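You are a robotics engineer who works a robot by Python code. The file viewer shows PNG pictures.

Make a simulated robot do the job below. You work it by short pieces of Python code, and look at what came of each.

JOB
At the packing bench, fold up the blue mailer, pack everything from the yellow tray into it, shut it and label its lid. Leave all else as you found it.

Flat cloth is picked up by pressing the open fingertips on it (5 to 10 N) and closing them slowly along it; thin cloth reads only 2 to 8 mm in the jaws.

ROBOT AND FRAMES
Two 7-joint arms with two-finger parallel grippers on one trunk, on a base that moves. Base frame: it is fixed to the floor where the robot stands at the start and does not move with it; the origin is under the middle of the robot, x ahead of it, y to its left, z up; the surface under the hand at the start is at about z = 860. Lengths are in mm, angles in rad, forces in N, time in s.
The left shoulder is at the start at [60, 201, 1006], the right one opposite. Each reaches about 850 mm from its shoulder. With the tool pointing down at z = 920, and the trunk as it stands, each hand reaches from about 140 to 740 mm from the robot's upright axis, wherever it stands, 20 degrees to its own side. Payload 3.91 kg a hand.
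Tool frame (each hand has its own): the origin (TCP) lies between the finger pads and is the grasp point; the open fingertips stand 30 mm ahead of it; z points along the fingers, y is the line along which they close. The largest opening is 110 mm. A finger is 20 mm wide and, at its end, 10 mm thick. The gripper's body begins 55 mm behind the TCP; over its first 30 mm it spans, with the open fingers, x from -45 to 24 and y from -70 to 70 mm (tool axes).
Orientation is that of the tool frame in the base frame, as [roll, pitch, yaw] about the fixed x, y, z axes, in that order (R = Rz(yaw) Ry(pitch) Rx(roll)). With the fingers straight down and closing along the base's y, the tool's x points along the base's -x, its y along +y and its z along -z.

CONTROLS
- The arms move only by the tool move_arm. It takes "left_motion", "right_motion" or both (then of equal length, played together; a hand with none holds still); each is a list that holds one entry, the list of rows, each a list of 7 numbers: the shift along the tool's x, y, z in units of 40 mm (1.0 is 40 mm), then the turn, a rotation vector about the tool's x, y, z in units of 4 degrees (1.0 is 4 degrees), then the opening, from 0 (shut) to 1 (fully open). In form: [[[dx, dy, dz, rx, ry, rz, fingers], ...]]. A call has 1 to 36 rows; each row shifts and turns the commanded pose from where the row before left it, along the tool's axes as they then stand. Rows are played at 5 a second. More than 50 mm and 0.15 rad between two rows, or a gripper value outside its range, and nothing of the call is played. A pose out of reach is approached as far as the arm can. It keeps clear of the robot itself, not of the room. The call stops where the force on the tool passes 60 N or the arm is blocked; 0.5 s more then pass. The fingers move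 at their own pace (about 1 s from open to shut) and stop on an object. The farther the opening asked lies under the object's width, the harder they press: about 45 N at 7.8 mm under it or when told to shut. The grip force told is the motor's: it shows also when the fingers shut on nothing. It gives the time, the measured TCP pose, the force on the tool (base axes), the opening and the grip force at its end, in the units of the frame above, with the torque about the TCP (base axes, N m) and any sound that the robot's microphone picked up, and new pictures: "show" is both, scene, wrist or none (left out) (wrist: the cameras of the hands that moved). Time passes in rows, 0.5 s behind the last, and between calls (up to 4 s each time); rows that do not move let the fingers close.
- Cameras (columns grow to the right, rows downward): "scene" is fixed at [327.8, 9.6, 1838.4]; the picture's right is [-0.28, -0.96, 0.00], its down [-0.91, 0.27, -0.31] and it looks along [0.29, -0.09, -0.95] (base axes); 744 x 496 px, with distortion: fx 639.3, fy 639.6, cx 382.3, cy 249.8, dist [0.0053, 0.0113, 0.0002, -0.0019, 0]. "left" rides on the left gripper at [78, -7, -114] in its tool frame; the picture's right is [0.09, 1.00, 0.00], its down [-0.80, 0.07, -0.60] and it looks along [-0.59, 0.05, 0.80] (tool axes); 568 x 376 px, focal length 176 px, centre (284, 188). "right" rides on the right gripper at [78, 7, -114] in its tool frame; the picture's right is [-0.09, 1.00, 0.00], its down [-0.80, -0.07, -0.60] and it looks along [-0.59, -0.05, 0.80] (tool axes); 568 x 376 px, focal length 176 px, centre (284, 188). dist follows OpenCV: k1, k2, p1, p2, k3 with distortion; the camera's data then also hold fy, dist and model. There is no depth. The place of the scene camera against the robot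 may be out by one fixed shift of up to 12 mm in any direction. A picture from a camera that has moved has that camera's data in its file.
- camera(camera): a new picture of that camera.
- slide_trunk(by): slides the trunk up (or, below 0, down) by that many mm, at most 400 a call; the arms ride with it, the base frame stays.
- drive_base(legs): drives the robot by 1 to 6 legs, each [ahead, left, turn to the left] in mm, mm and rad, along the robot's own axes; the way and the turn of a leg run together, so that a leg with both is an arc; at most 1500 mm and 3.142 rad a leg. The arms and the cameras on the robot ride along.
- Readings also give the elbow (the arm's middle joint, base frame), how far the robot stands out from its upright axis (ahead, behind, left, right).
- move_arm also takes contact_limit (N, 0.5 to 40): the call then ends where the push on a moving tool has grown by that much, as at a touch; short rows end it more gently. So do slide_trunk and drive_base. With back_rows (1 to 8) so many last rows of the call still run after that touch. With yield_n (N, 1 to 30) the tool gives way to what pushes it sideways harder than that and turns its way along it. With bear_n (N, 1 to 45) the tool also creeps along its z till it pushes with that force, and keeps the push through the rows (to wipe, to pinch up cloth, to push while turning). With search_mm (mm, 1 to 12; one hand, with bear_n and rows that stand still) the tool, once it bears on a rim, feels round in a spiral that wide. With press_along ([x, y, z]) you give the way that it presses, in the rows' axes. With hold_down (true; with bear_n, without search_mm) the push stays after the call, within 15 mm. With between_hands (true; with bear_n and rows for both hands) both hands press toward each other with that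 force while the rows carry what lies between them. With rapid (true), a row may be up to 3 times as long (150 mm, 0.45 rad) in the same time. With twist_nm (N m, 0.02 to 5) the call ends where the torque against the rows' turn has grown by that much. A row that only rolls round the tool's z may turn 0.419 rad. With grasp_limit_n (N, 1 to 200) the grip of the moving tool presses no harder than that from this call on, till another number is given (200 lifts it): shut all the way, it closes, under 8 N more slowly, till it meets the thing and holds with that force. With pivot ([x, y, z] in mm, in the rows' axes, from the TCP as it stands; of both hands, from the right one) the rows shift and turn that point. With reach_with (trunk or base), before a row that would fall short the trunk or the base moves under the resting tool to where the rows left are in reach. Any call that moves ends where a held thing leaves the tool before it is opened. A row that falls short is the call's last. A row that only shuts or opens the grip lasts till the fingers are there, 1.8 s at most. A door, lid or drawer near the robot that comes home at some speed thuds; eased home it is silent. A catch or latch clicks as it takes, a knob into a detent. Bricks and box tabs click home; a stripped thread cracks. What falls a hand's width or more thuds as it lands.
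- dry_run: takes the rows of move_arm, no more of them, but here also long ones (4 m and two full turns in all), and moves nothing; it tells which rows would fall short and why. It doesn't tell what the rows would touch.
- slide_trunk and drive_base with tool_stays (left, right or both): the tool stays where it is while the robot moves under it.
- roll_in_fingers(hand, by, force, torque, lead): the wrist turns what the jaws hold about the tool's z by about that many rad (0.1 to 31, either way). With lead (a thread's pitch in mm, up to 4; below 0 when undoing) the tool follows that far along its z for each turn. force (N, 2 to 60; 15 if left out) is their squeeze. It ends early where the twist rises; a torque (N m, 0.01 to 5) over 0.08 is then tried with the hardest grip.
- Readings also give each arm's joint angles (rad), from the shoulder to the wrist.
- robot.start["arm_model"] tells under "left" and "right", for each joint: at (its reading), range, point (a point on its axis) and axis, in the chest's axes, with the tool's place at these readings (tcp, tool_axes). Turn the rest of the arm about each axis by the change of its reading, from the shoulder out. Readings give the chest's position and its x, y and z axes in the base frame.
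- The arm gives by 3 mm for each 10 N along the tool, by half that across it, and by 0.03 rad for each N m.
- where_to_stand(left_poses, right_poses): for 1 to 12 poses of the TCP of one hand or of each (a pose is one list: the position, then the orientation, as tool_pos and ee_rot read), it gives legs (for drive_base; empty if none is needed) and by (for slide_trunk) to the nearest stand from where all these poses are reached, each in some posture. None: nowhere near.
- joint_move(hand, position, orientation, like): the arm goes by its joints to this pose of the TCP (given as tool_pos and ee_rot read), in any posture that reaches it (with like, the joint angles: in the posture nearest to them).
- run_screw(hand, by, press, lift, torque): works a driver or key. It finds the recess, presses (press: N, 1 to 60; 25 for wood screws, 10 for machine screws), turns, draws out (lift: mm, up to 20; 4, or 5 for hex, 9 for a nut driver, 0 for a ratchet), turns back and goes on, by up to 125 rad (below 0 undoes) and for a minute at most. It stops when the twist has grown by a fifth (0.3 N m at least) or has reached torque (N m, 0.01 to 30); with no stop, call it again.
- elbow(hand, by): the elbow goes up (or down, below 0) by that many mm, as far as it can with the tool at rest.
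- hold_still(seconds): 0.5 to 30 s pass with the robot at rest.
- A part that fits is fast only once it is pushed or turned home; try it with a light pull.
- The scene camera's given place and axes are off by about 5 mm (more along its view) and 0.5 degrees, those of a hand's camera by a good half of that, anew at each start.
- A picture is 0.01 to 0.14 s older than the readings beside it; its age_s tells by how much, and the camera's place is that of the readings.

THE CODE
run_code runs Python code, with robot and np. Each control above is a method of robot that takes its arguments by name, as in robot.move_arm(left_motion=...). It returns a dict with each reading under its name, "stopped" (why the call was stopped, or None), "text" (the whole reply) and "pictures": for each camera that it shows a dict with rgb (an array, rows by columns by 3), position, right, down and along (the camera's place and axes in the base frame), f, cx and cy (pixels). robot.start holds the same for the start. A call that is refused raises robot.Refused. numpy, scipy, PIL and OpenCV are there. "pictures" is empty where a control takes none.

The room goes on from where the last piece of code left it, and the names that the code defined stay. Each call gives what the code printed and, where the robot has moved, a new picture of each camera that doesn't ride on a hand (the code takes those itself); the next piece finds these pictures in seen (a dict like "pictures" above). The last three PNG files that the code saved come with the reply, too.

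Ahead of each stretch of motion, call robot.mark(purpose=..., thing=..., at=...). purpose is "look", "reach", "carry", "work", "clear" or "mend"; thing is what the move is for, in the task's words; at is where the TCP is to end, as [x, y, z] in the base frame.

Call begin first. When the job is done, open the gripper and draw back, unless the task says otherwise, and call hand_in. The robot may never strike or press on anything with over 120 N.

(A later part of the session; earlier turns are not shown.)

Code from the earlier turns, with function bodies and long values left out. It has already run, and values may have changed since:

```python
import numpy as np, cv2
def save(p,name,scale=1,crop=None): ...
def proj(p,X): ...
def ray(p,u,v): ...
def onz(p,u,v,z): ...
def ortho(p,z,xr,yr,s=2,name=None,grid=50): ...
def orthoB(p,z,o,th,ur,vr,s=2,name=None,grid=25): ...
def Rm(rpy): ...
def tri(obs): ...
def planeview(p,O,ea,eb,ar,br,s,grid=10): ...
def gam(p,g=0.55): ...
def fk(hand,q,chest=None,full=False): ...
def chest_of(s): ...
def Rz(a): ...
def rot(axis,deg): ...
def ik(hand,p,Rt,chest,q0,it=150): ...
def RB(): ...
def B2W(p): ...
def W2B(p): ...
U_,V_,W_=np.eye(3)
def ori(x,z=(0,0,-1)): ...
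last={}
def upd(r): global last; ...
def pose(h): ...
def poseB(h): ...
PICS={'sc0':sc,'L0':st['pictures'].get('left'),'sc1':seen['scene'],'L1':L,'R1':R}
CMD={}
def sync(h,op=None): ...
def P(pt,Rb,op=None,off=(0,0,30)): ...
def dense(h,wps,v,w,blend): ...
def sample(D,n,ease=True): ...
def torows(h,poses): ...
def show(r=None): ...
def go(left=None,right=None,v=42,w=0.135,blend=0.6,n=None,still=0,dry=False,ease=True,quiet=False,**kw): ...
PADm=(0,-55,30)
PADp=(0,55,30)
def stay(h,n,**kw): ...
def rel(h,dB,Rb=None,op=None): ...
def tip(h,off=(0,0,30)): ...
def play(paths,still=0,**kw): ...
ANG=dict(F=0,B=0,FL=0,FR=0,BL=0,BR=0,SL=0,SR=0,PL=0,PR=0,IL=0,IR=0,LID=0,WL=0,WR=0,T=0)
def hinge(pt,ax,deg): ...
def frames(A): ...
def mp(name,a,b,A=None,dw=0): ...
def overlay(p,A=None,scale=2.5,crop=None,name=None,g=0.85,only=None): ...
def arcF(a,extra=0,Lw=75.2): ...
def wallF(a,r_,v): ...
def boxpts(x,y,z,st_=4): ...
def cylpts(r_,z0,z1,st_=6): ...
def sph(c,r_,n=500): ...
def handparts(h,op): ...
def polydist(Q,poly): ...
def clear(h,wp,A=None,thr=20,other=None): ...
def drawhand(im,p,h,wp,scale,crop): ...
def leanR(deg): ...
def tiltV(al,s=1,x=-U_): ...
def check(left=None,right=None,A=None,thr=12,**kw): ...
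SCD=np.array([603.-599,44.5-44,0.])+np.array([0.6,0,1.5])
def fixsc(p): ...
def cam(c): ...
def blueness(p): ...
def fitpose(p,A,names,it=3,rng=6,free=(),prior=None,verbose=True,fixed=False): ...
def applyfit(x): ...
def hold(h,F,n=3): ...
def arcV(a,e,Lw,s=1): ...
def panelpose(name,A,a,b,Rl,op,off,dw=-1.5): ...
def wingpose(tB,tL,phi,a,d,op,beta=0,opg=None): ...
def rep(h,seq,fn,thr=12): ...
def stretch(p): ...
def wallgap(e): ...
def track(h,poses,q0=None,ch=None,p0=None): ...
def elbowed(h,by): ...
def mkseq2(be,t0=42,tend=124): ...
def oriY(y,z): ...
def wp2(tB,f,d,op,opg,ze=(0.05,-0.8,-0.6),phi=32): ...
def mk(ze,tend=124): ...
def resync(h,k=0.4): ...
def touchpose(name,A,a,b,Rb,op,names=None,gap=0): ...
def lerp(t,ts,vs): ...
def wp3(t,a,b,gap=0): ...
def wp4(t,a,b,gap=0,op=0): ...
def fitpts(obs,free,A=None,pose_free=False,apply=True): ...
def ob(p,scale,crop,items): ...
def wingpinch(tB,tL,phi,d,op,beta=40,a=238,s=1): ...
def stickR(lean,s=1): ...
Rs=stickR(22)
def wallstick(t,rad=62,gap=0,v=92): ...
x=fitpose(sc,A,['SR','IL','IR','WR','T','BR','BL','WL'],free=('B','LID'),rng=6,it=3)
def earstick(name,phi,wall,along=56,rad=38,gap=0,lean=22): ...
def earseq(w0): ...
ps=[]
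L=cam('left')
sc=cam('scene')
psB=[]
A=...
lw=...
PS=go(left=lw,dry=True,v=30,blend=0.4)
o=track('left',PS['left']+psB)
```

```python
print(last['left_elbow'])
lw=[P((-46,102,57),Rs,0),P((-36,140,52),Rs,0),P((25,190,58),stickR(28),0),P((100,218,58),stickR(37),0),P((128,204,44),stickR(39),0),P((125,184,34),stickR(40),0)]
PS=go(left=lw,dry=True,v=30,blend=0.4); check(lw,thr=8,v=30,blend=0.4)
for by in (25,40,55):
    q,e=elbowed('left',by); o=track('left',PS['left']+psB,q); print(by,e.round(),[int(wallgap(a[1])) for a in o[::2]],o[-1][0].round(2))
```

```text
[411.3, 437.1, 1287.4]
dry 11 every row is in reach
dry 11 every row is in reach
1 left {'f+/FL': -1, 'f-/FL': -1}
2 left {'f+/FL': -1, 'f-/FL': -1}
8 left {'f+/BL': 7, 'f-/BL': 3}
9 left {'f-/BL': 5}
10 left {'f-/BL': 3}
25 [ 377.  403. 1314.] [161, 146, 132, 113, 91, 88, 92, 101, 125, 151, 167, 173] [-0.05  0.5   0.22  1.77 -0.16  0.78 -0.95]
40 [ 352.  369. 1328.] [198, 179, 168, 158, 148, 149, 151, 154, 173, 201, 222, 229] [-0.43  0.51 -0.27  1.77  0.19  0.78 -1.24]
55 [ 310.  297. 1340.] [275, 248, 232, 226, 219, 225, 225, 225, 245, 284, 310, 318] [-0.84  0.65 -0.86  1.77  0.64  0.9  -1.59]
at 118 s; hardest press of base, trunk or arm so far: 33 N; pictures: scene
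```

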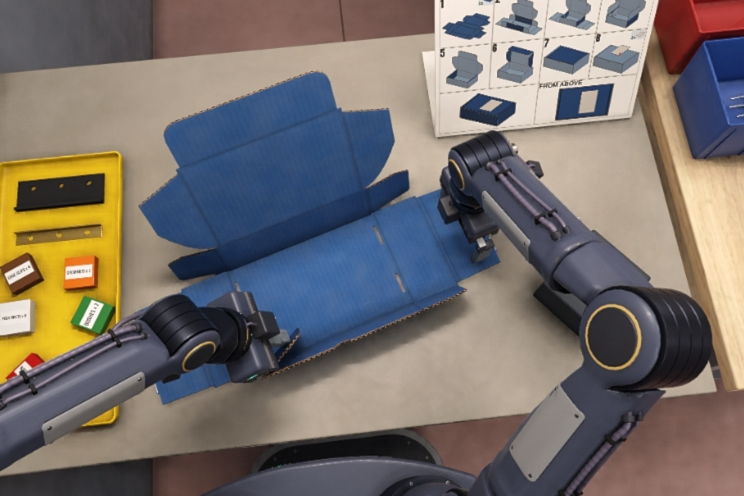

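```python
_play=play; _go=go
def guard(poses):
    o=track('left',poses); g=min(wallgap(a[1]) for a in o)
    if g<35: raise RuntimeError('left elbow too near the wall: %d'%g)
def play(paths,still=0,**kw):
    if 'left' in paths: guard(paths['left'])
    return _play(paths,still,**kw)
def plan(left=None,right=None,v=42,w=0.135,blend=0.6,n=None,ease=True):
    D={h:dense(h,x,v,w,blend) for h,x in (('left',left),('right',right)) if x}
    if n is None:
        S=max(d[0] for d in D.values()); n=max(1,int(np.ceil(S+(1.3 if ease and S>2.5 else 0))))
    return {h:sample(d,n,ease) for h,d in D.items()}
def go(left=None,right=None,**kw):
    if left and not kw.get('dry'): guard(plan(left,right,**{k:v for k,v in kw.items() if k in('v','w','blend','n','ease')})['left'])
    return _go(left,right,**kw)
robot.mark(purpose='reach',thing='blue mailer back left ear',at=lw[-1][0].round().tolist())
r=upd(robot.elbow(hand='left',by=35)); print(last['left_elbow'])
lw[3]=P((100,223,58),stickR(37),0); lw[4]=P((132,207,44),stickR(39),0)
r=go(left=lw,v=30,blend=0.4)
robot.mark(purpose='work',thing='blue mailer back left ear',at=psB[-1][0].round().tolist())
r=play({'left':psB},still=8)
L=cam('left'); sc=cam('scene'); A=dict(ANG,BL=152,B=71)
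overlay(L,A,name='l.png',scale=2.5); overlay(sc,A,scale=3.5,crop=(110,100,510,440),name='s.png'); print(wallgap(last['left_elbow']))
```

```text
[373.9, 397.9, 1318.3]
left tip [125.1 183.4  33.5] z [-0.006 -0.646 -0.763] x [ 0.    0.76 -0.65] F [-0.3  0.3  0. ] M [-0.05 -0.01  0.02] w 0.1 g 34.9 err [ 0.2 -0.5 -0.6] q [ 0.39  0.52  0.22  1.7   0.34  0.85 -1.75]
right tip [   5.2 -248.4    3.4] z [-0.001 -0.003 -1.   ] x [-0.01 -1.    0.  ] F [-1.9 -1.2 33. ] M [ 0.03  0.25 -0.47] w 110.0 g 0.0 err [ 2.7  0.1 12.6] q [ 0.31  0.63  0.37  1.55 -0.65  1.09 -1.51]
t 121.8 stopped: None ["left joints allow a turn about the tool's z of: [2.269, -5.236]", 'hardest press of base, trunk or arm so far: 33 N', 'stops so far: 2, the hardest at 74 N']
left tip [58.3 79.3 52. ] z [ 0.    -0.382 -0.924] x [-0.    0.92 -0.38] F [-1.5  6.   2. ] M [-0.22 -0.    0.27] w 0.1 g 34.7 err [-1.5  0.1  1.7] q [-0.14  0.48  0.11  1.79 -0.07  0.76 -1.02]
right tip [   4.1 -249.6    3.7] z [-0.001 -0.009 -1.   ] x [-0.02 -1.    0.01] F [-0.2 -4.9 34.1] M [-0.03  0.32 -0.76] w 110.0 g 0.0 err [ 1.7 -0.9 12.9] q [ 0.31  0.63  0.37  1.55 -0.66  1.09 -1.5 ]
t 125.9 stopped: None ["left joints allow a turn about the tool's z of: [2.793, -4.887]", 'hardest press of base, trunk or arm so far: 33 N', 'stops so far: 2, the hardest at 74 N']
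186.33550000000002
at 126 s; hardest press of base, trunk or arm so far: 33 N; pictures: scene, l.png, s.png
```

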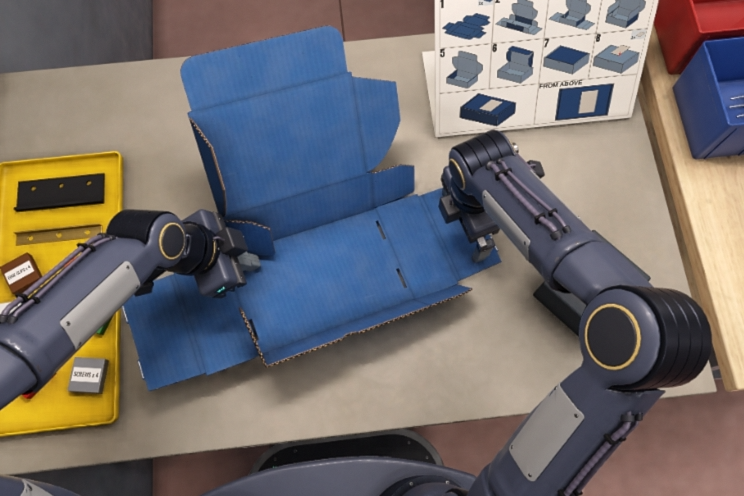

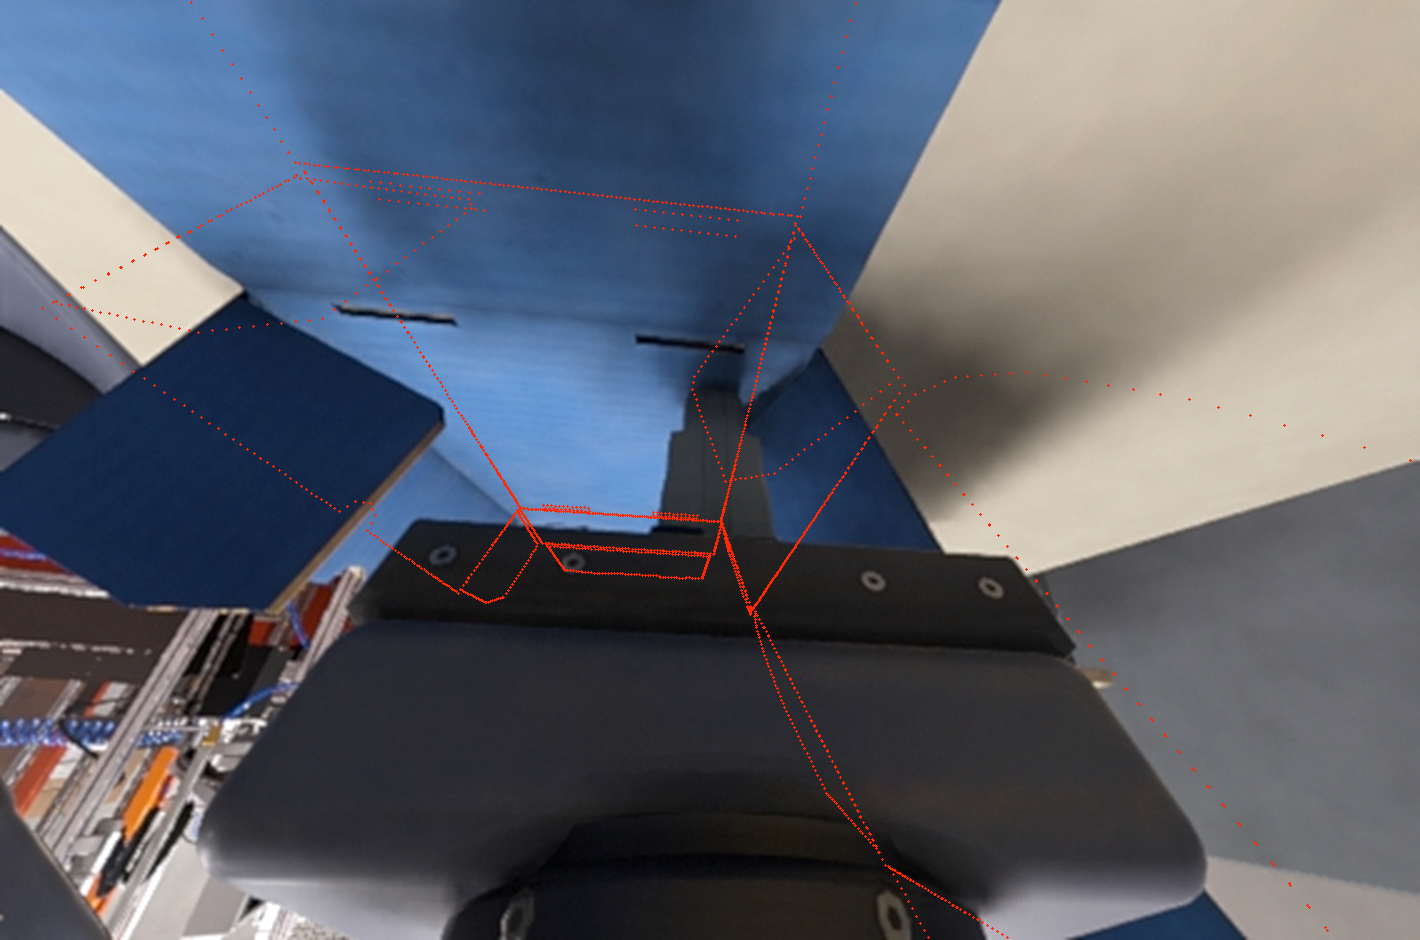

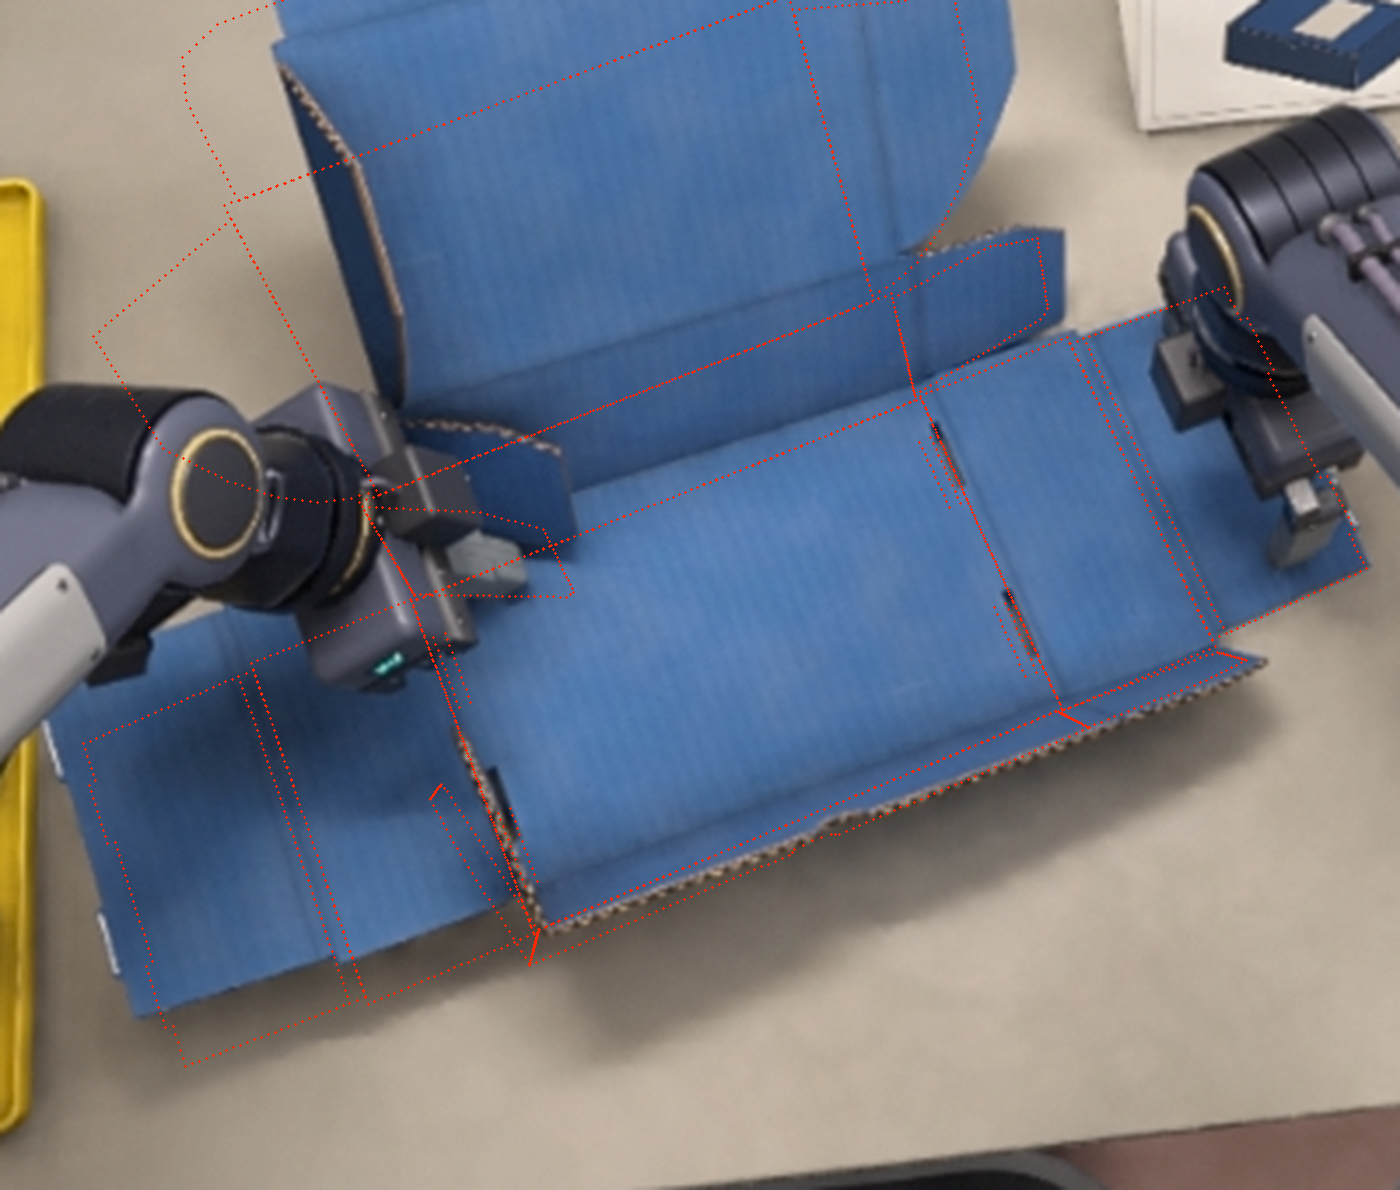

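```python
lw=[P((48,98,53),Rs,0),P((30,135,56),Rs,0),P((10,175,64),Rs,0),P((0,215,80),stickR(18),0)]
robot.mark(purpose='mend',thing='blue mailer (hand off the wing)',at=lw[-1][0].round().tolist())
r=go(left=lw,v=18,blend=0.5)
L=cam('left'); sc=cam('scene')
x=fitpose(sc,ANG,['SL','SR','IL','IR'],rng=12,it=5); applyfit(x)
x=fitpose(sc,ANG,['T','WR','BR'],free=('B','LID'),rng=14,it=5,fixed=True)
A=dict(ANG,B=ANG['B']+x[3],LID=ANG['LID']+x[4],BL=80,WL=55)
overlay(L,A,name='l.png',scale=2.5); overlay(sc,A,scale=3.5,crop=(110,40,510,440),name='s.png');
```

```text
left tip [2.000e-01 2.149e+02 8.080e+01] z [ 0.    -0.316 -0.949] x [ 0.    0.95 -0.32] F [ 0.6  0.6 -0.6] M [ 0.05 -0.02 -0.03] w 0.1 g 34.3 err [0.2 0.1 0.8] q [ 0.05  0.11  0.08  2.04 -0.07  0.91 -1.24]
right tip [   4.2 -249.6    3.7] z [ 0.    -0.011 -1.   ] x [-0.02 -1.    0.01] F [-1.1 -4.8 34.2] M [-0.01  0.29 -0.69] w 110.0 g 0.0 err [ 1.7 -0.9 12.9] q [ 0.31  0.63  0.37  1.55 -0.66  1.09 -1.5 ]
t 128.3 stopped: None ["left joints allow a turn about the tool's z of: [1.745, -4.189]", 'hardest press of base, trunk or arm so far: 33 N', 'stops so far: 2, the hardest at 74 N']
fit 91 pts du,dv,dth [ 4.7  -3.17 -1.04] {} med 0.6
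fit 118 pts du,dv,dth [ 0. -0. -0.] {'B': np.float64(65.8), 'LID': np.float64(-14.5)} med 0.49
at 128 s; hardest press of base, trunk or arm so far: 33 N; pictures: scene, l.png, s.png
```

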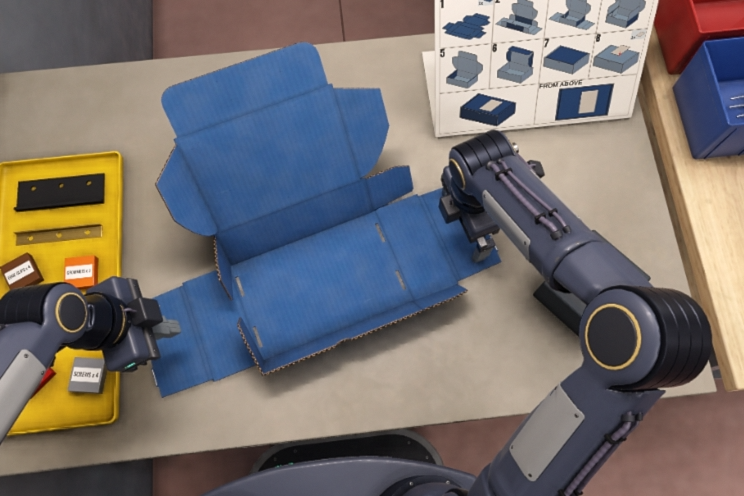

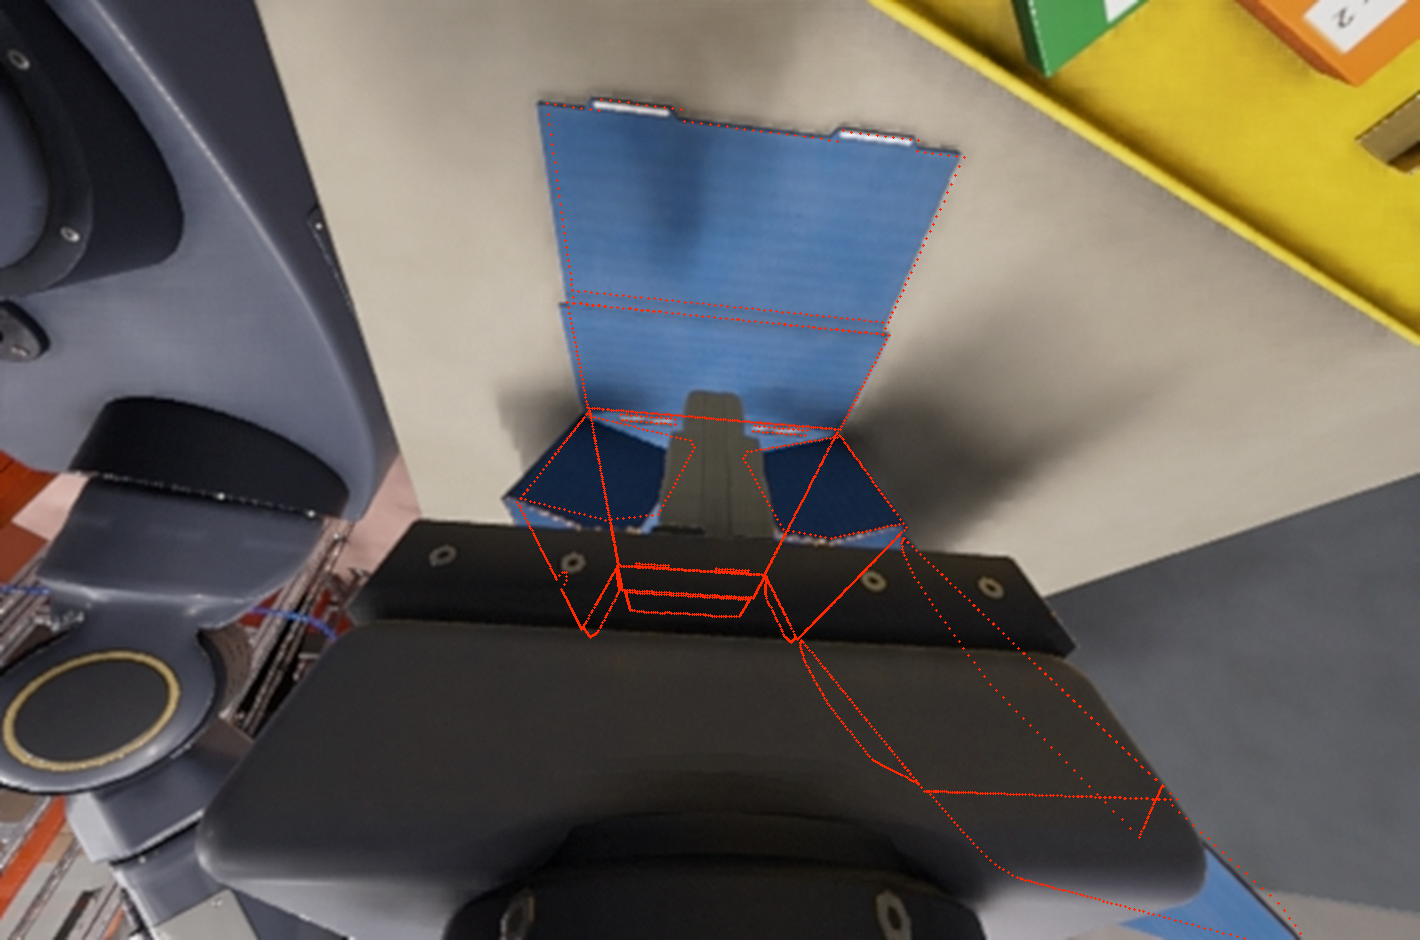

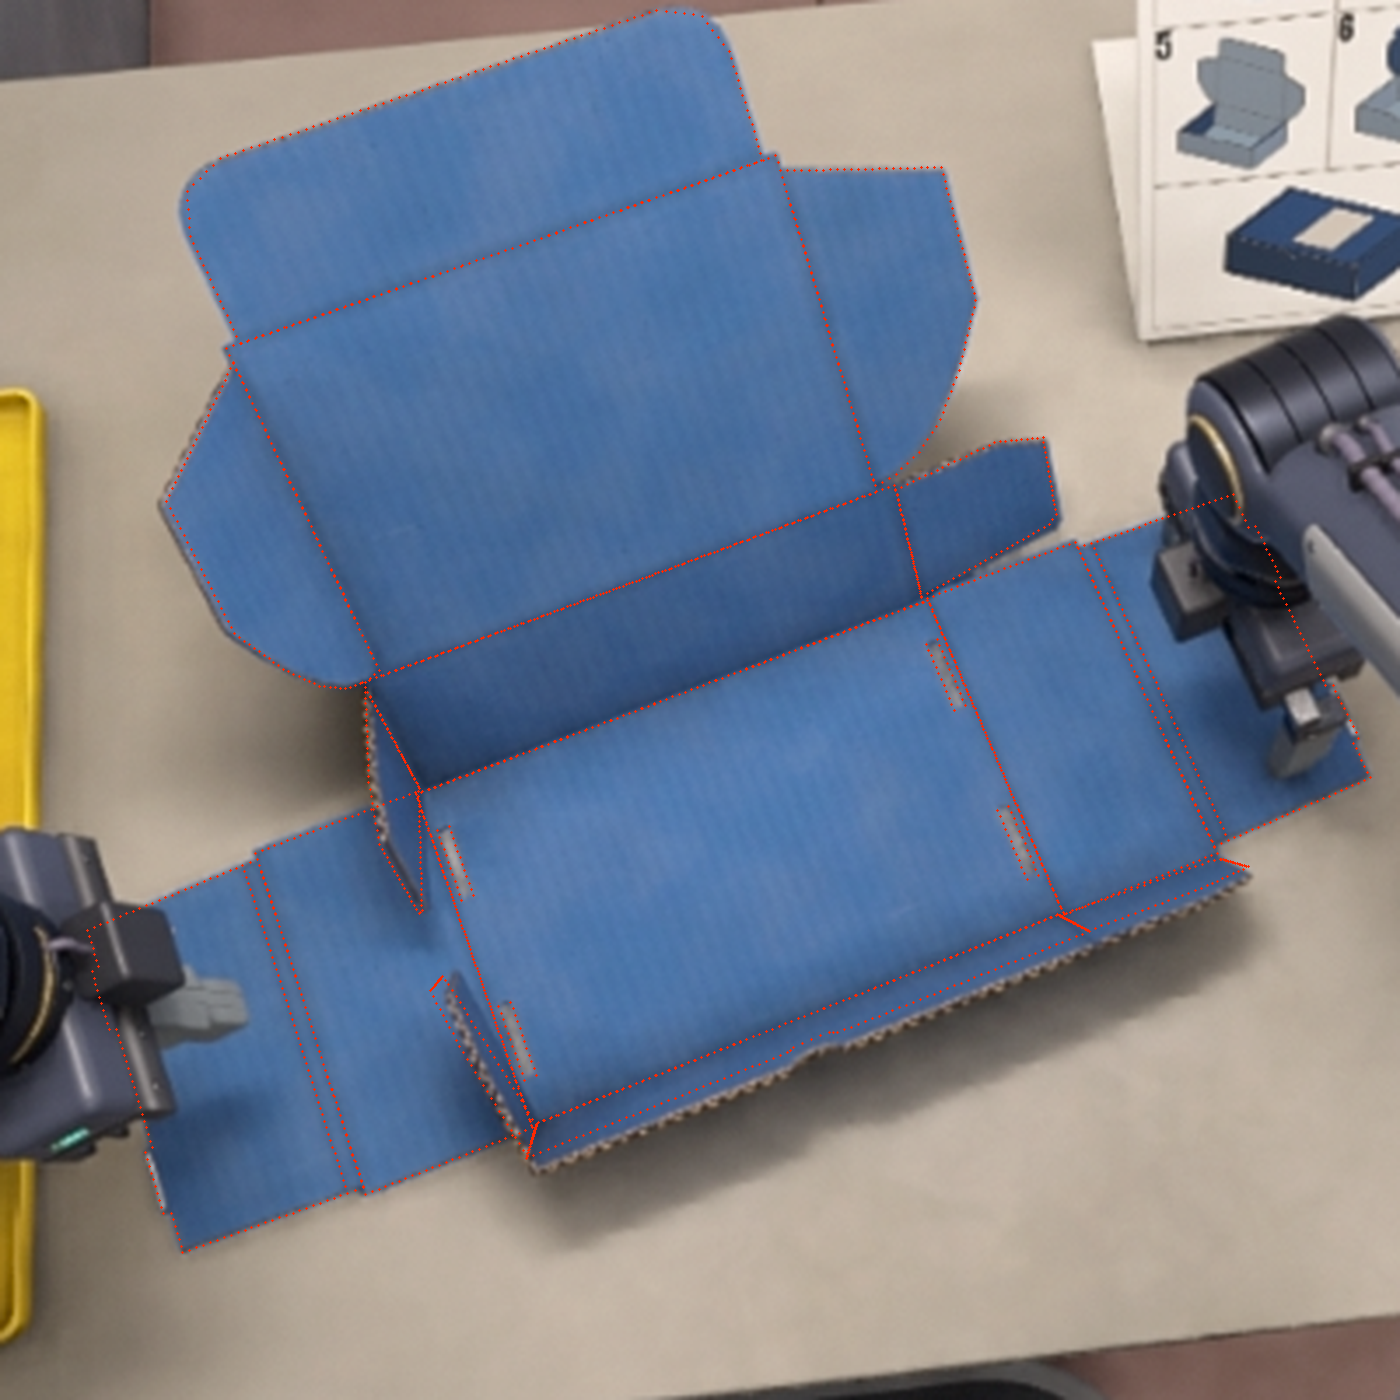

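```python
ANG.update(B=65.8,LID=-14.5,BL=80,FL=86,WL=55,F=64.5)
a3=np.radians(3); R_h2=ori(-V_,(-np.sin(a3),0,-np.cos(a3)))   # front finger (+y) a little higher
print(R_h2[:,1])
rw=[rel('right',(0,0,40)),P((-30,-190,100),ori(-V_),1),P((-121,-70,100),R_h2,1,PADp),P((-122,-60,55),R_h2,1,PADp),P((-122,-60,14),R_h2,1,PADp)]
Rl=tiltV(2.3)
lw=[P((0,270,80),ori((-0.5,0.85,0),(0,-0.15,-1)),0.7,(0,38,30)),P((0,286,35),Rl,1,PADp),P((0,286,4),Rl,1,PADp)]
check(lw,rw,thr=9)
# tray edge in the box frame
print([W2B(onz(PICS['sc1']|{'position':np.array([327.8,9.6,1838.4])+SCD},u,v,882)).round() for u,v in ((123,160),(121,300),(119,410))])
```

```text
[-0.99862953  0.          0.05233596]
dry 14 every row is in reach
10 right {'f+/F': 7}
11 right {'f+/F': 6}
12 right {'f+/F': 5}
13 right {'f+/F': 5}
[array([312., 227.,  22.]), array([ 84., 291.,  22.]), array([-74., 336.,  22.])]
at 128 s; hardest press of base, trunk or arm so far: 33 N; pictures: scene
```

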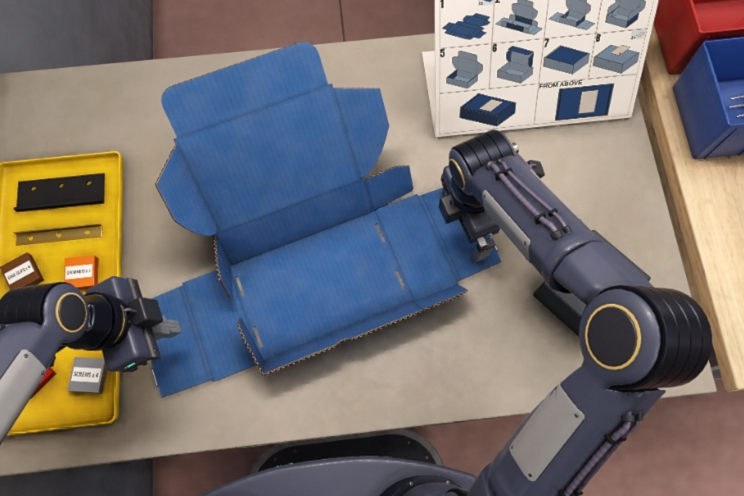

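```python
lw[-1]=P((0,287,14),Rl,1,PADp)
rw[2]=P((-126,-70,100),R_h2,1,PADp); rw[3]=P((-127,-60,55),R_h2,1,PADp); rw[4]=P((-126,-60,20),R_h2,1,PADp)
robot.mark(purpose='reach',thing='blue mailer floor and left side wall',at=lw[-1][0].round().tolist())
r=go(left=lw,right=rw)
L=cam('left'); sc=cam('scene'); R=cam('right')
x=fitpose(sc,ANG,['SL','SR','IL','IR','T','WR','BR','WL'],free=('B','LID'),rng=10,it=5); applyfit(x); ANG.update(B=ANG['B']+x[3],LID=ANG['LID']+x[4])
overlay(L,name='l.png',scale=2); overlay(R,name='r.png',scale=2); overlay(sc,scale=3.5,crop=(110,40,510,440),name='s.png');
print(tip('left',PADp),tip('right',PADp),tip('right',PADm))
```

```text
left tip [  1.3 230.4  16. ] z [ 0.001 -0.046 -0.999] x [-1.    0.01 -0.  ] F [ 0.1 -0.2 -0.6] M [ 0.02 -0.04 -0.04] w 109.8 g 0.1 err [ 1.3 -1.5 -0.2] q [-0.14  0.3  -0.04  2.06 -0.4   0.84  0.64]
right tip [-71.6 -59.8  14. ] z [-0.055  0.004 -0.999] x [-0. -1. -0.] F [ 0.2 -0.3  1. ] M [-0.02  0.02  0.01] w 110.0 g 0.0 err [-0.5  0.1 -3.1] q [-0.01  0.52  0.44  1.94 -0.62  1.03 -1.  ]
t 132.3 stopped: None ["left joints allow a turn about the tool's z of: [4.363, -3.84]", "right joints allow a turn about the tool's z of: [5.585, -2.443]", 'hardest press of base, trunk or arm so far: 33 N', 'stops so far: 2, the hardest at 74 N']
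fit 253 pts du,dv,dth [-1.33  0.91  0.23] {'B': np.float64(65.9), 'LID': np.float64(-14.4)} med 0.5
[  4.11704476 284.37403709  13.5244639 ] [-125.47936273  -59.98473826   17.0460146 ] [-15.64609967 -60.77744569  11.04385321]
at 132 s; hardest press of base, trunk or arm so far: 33 N; pictures: scene, l.png, r.png, s.png
```

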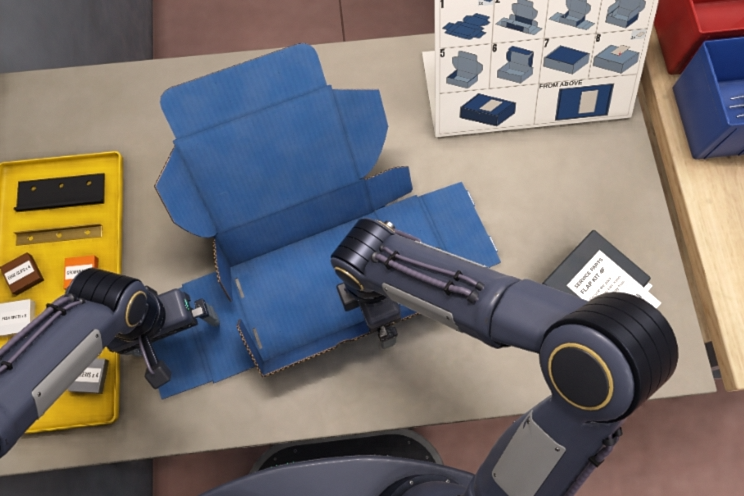

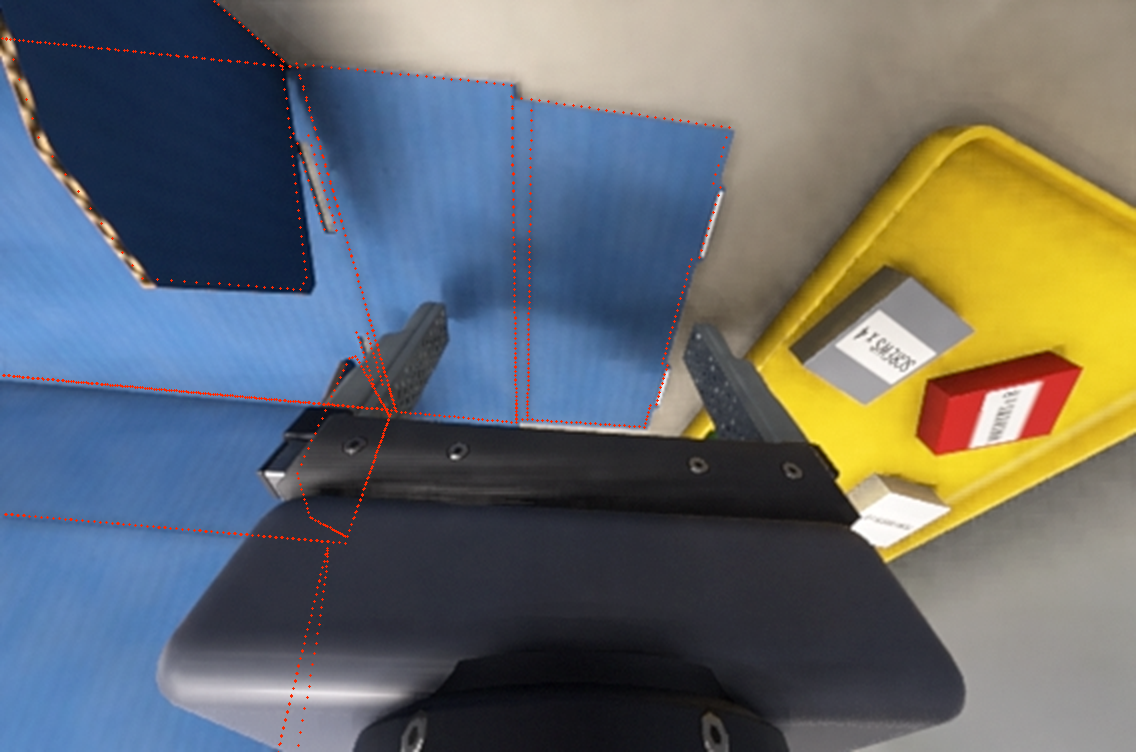

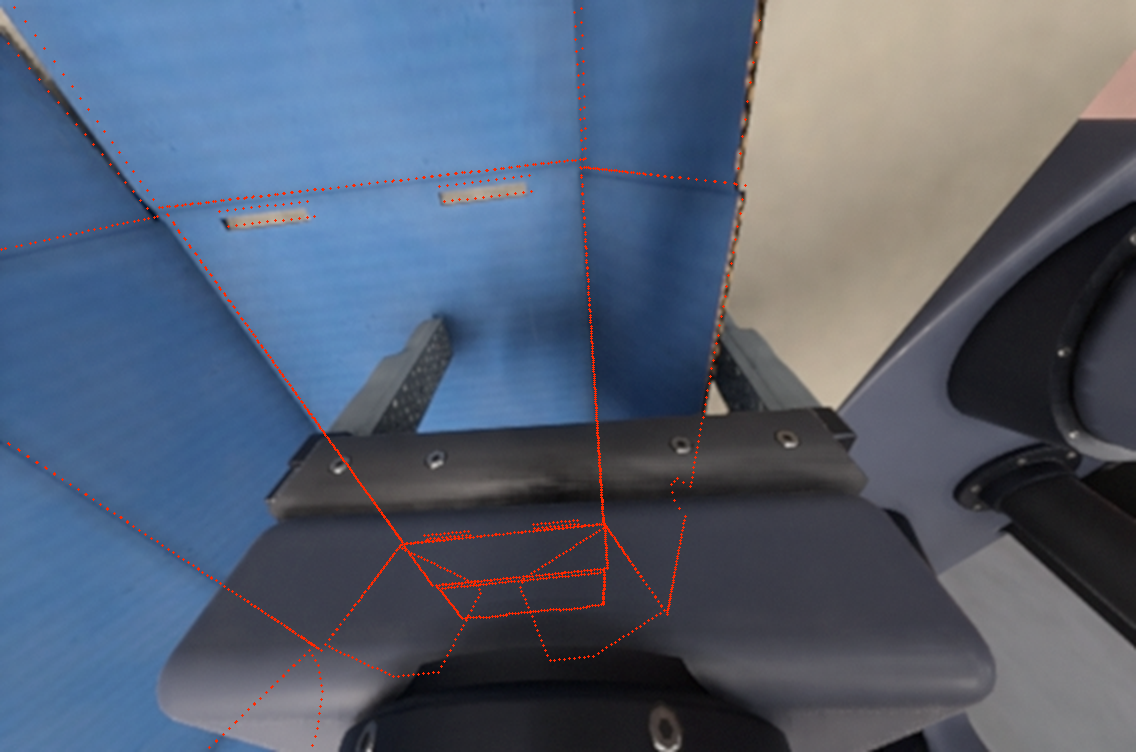

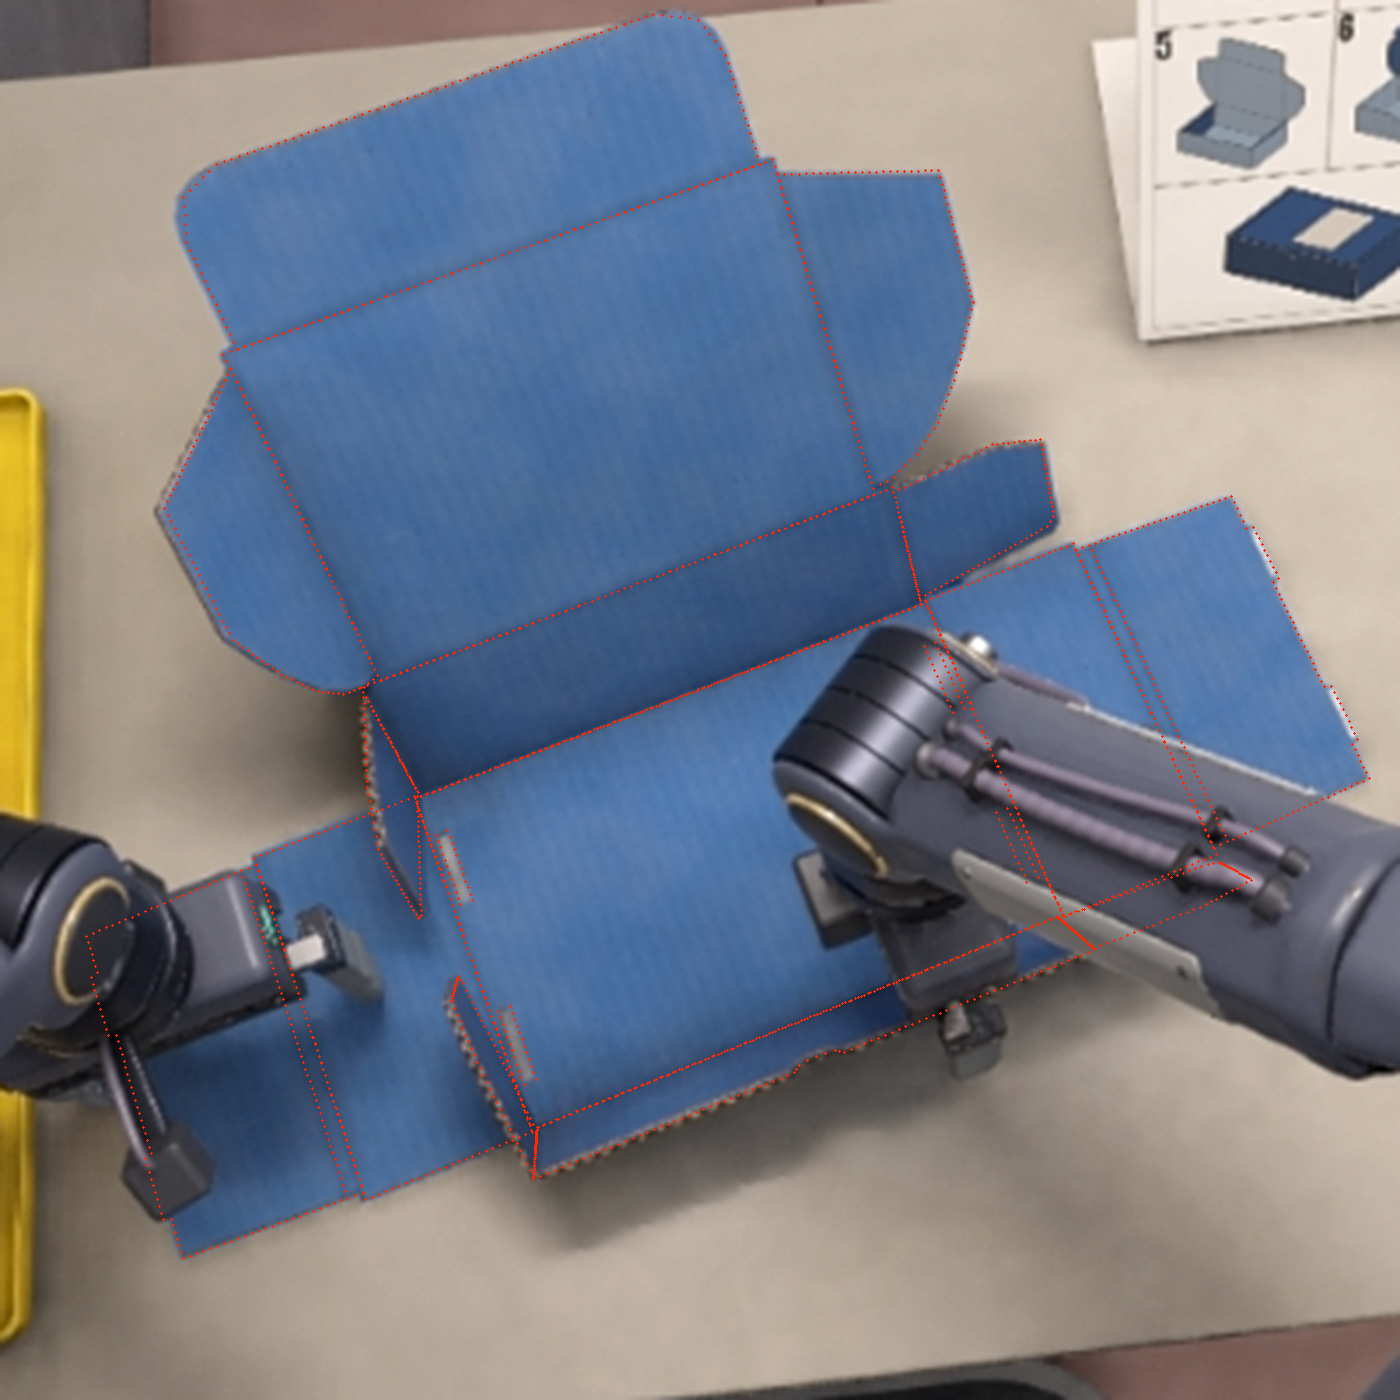

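```python
ps=cam('scene'); pl=cam('left'); pr=cam('right')
overlay(ps,ANG,scale=2,name='s.png')
overlay(pl,ANG,scale=2,name='l.png')
overlay(pr,ANG,scale=2,name='r.png')
```

```text
at 132 s; hardest press of base, trunk or arm so far: 33 N; pictures: s.png, l.png, r.png
```

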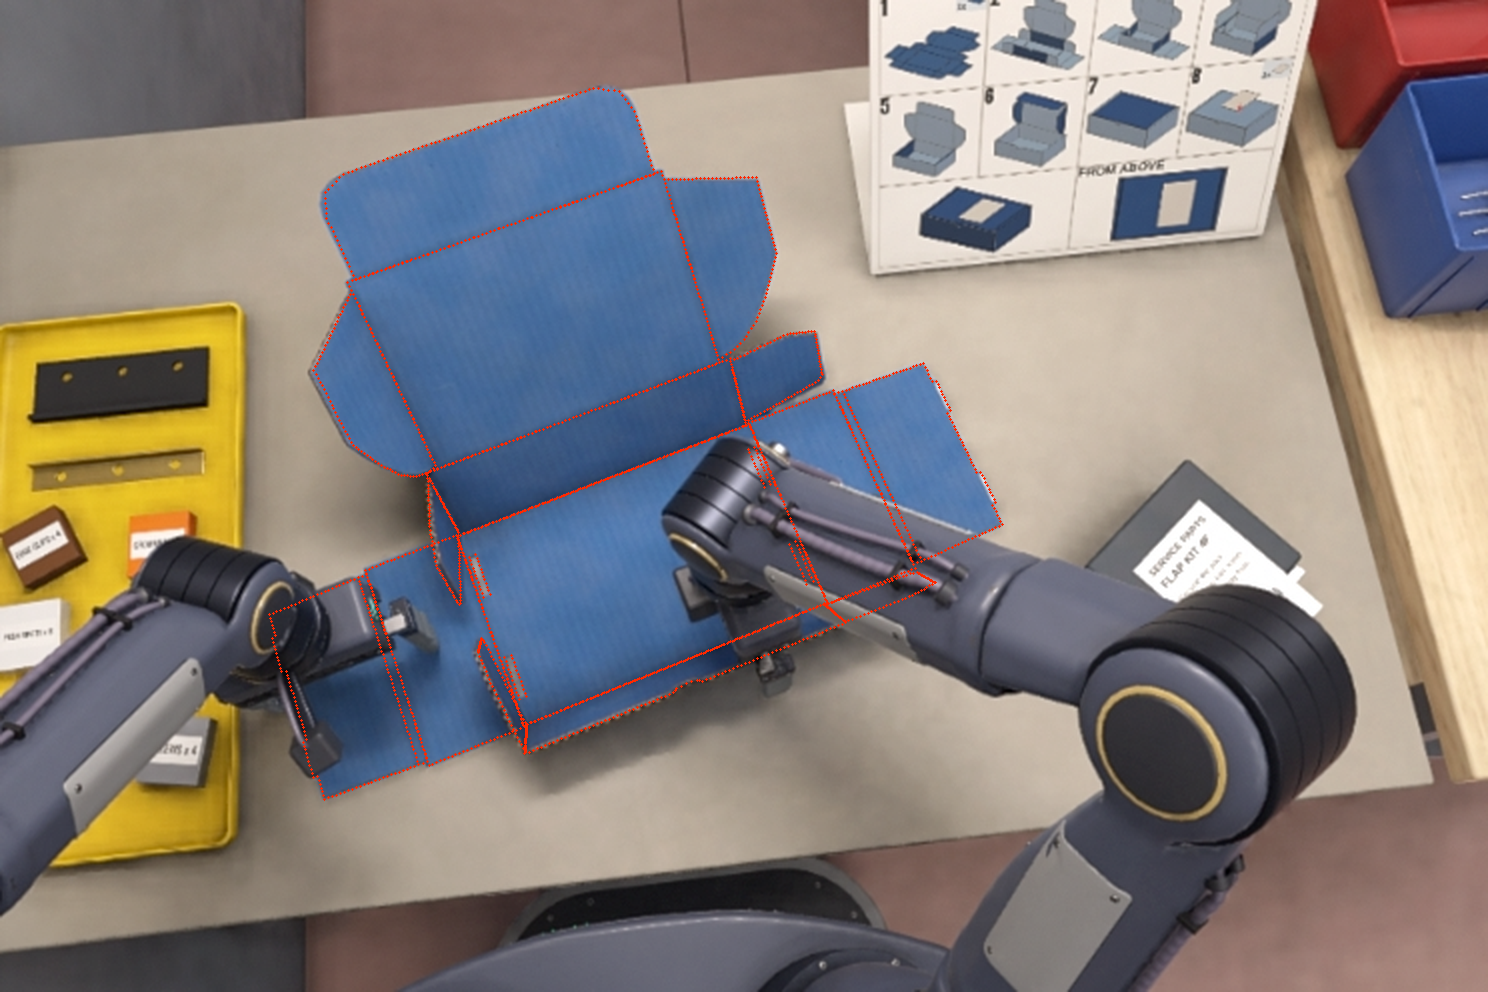

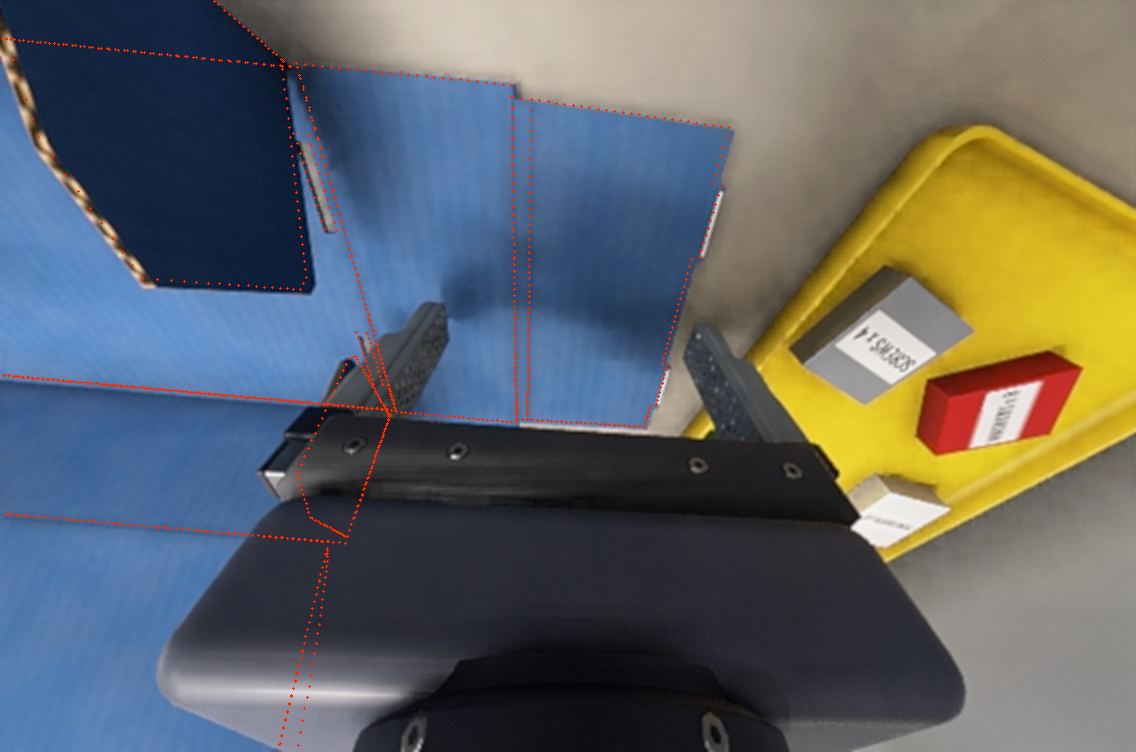

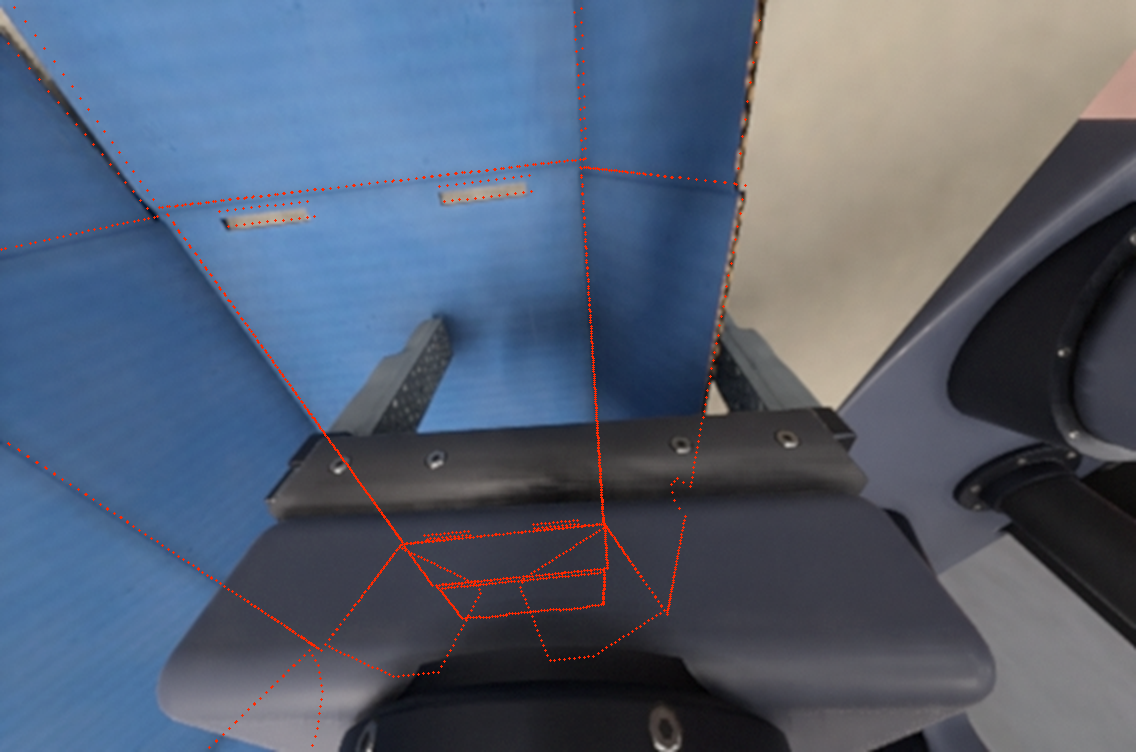

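```python
robot.mark(purpose='work',thing='blue mailer: hold floor down and front wall upright',at=B2W((-47,-60,32)).round().tolist())
wp=P((-10,-60,3.5),R_h2,1.0,PADm)
print(clear('right',wp,thr=10))
r=go(right=[wp],n=2,still=0)
rows=[[0,0,0,0,0,0,1.0]]*2
ops=np.linspace(1,0.673,6)[1:]
Rt=CMD['right'][1]
for o in ops:
    d=Rt.T@(RB()@np.array([18/5,0,0]))/40
    rows.append([*map(float,d),0,0,0,float(o)])
rows+=[[0,0,0,0,0,0,0.673]]*2
d=Rt.T@np.array([0,0,-1.])
r=upd(robot.move_arm(right_motion=[rows],bear_n=34,hold_down=True,press_along=d.round(3).tolist()))
sync('right',0.673); show(r); CMD['right'][0]=CMD['right'][0]-[0,0,0.33*last['right_ft_force'][2]]
g=last['right_grip_width']/2
print('front pad',tip('right',(0,g,30)),'floor',tip('right',(0,-g,30)))
ps=cam('scene'); pl=cam('left'); pr=cam('right')
ANG['F']=88
overlay(ps,ANG,scale=2,name='s.png')
overlay(pl,ANG,scale=2,name='l.png')
overlay(pr,ANG,scale=2,name='r.png')
```

```text
{'f+/bench': 9, 'f+/F': 2, 'f-/bench': 3}
left tip [  3.5 229.2  16.2] z [ 0.001 -0.046 -0.999] x [-1.    0.01 -0.  ] F [-0.3 -0.4 -0.6] M [0.   0.03 0.02] w 109.8 g 0.1 err [ 1.2 -1.7  0. ] q [-0.14  0.3  -0.04  2.06 -0.4   0.84  0.64]
right tip [-64.9 -60.    5.7] z [-0.044  0.002 -0.999] x [-0. -1. -0.] F [-3.4 -0.5 10. ] M [-0.07 -0.49 -0.11] w 109.7 g 0.1 err [-0.2 -0.1 -0.6] q [-0.02  0.55  0.43  1.93 -0.64  1.01 -0.99]
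t 133.2 stopped: None ["right joints allow a turn about the tool's z of: [5.585, -2.443]", 'hardest press of base, trunk or arm so far: 33 N', 'stops so far: 2, the hardest at 74 N']
left tip [  1.6 229.7  16.8] z [ 0.003 -0.046 -0.999] x [-1.    0.01 -0.  ] F [-0.1  0.3  0.3] M [-0.04  0.01  0.02] w 109.8 g 0.1 err [-0.8 -1.3  0.6] q [-0.14  0.3  -0.04  2.05 -0.4   0.84  0.64]
right tip [-46.9 -59.3   3.5] z [-0.015  0.001 -1.   ] x [-0. -1. -0.] F [-12.8  -1.6  35.6] M [-0.05 -1.11 -0.05] w 73.0 g 0.1 err [0. 0. 0.] q [-0.03  0.59  0.42  1.88 -0.67  1.   -0.99]
t 135.1 stopped: None ["right joints allow a turn about the tool's z of: [5.411, -2.269]", 'hardest press of base, trunk or arm so far: 33 N', 'stops so far: 2, the hardest at 74 N']
front pad [-83.40278008 -59.26419271   4.03582181] floor [-10.41055893 -59.29493992   2.97059644]
at 135 s; hardest press of base, trunk or arm so far: 33 N; pictures: scene, s.png, l.png, r.png
```

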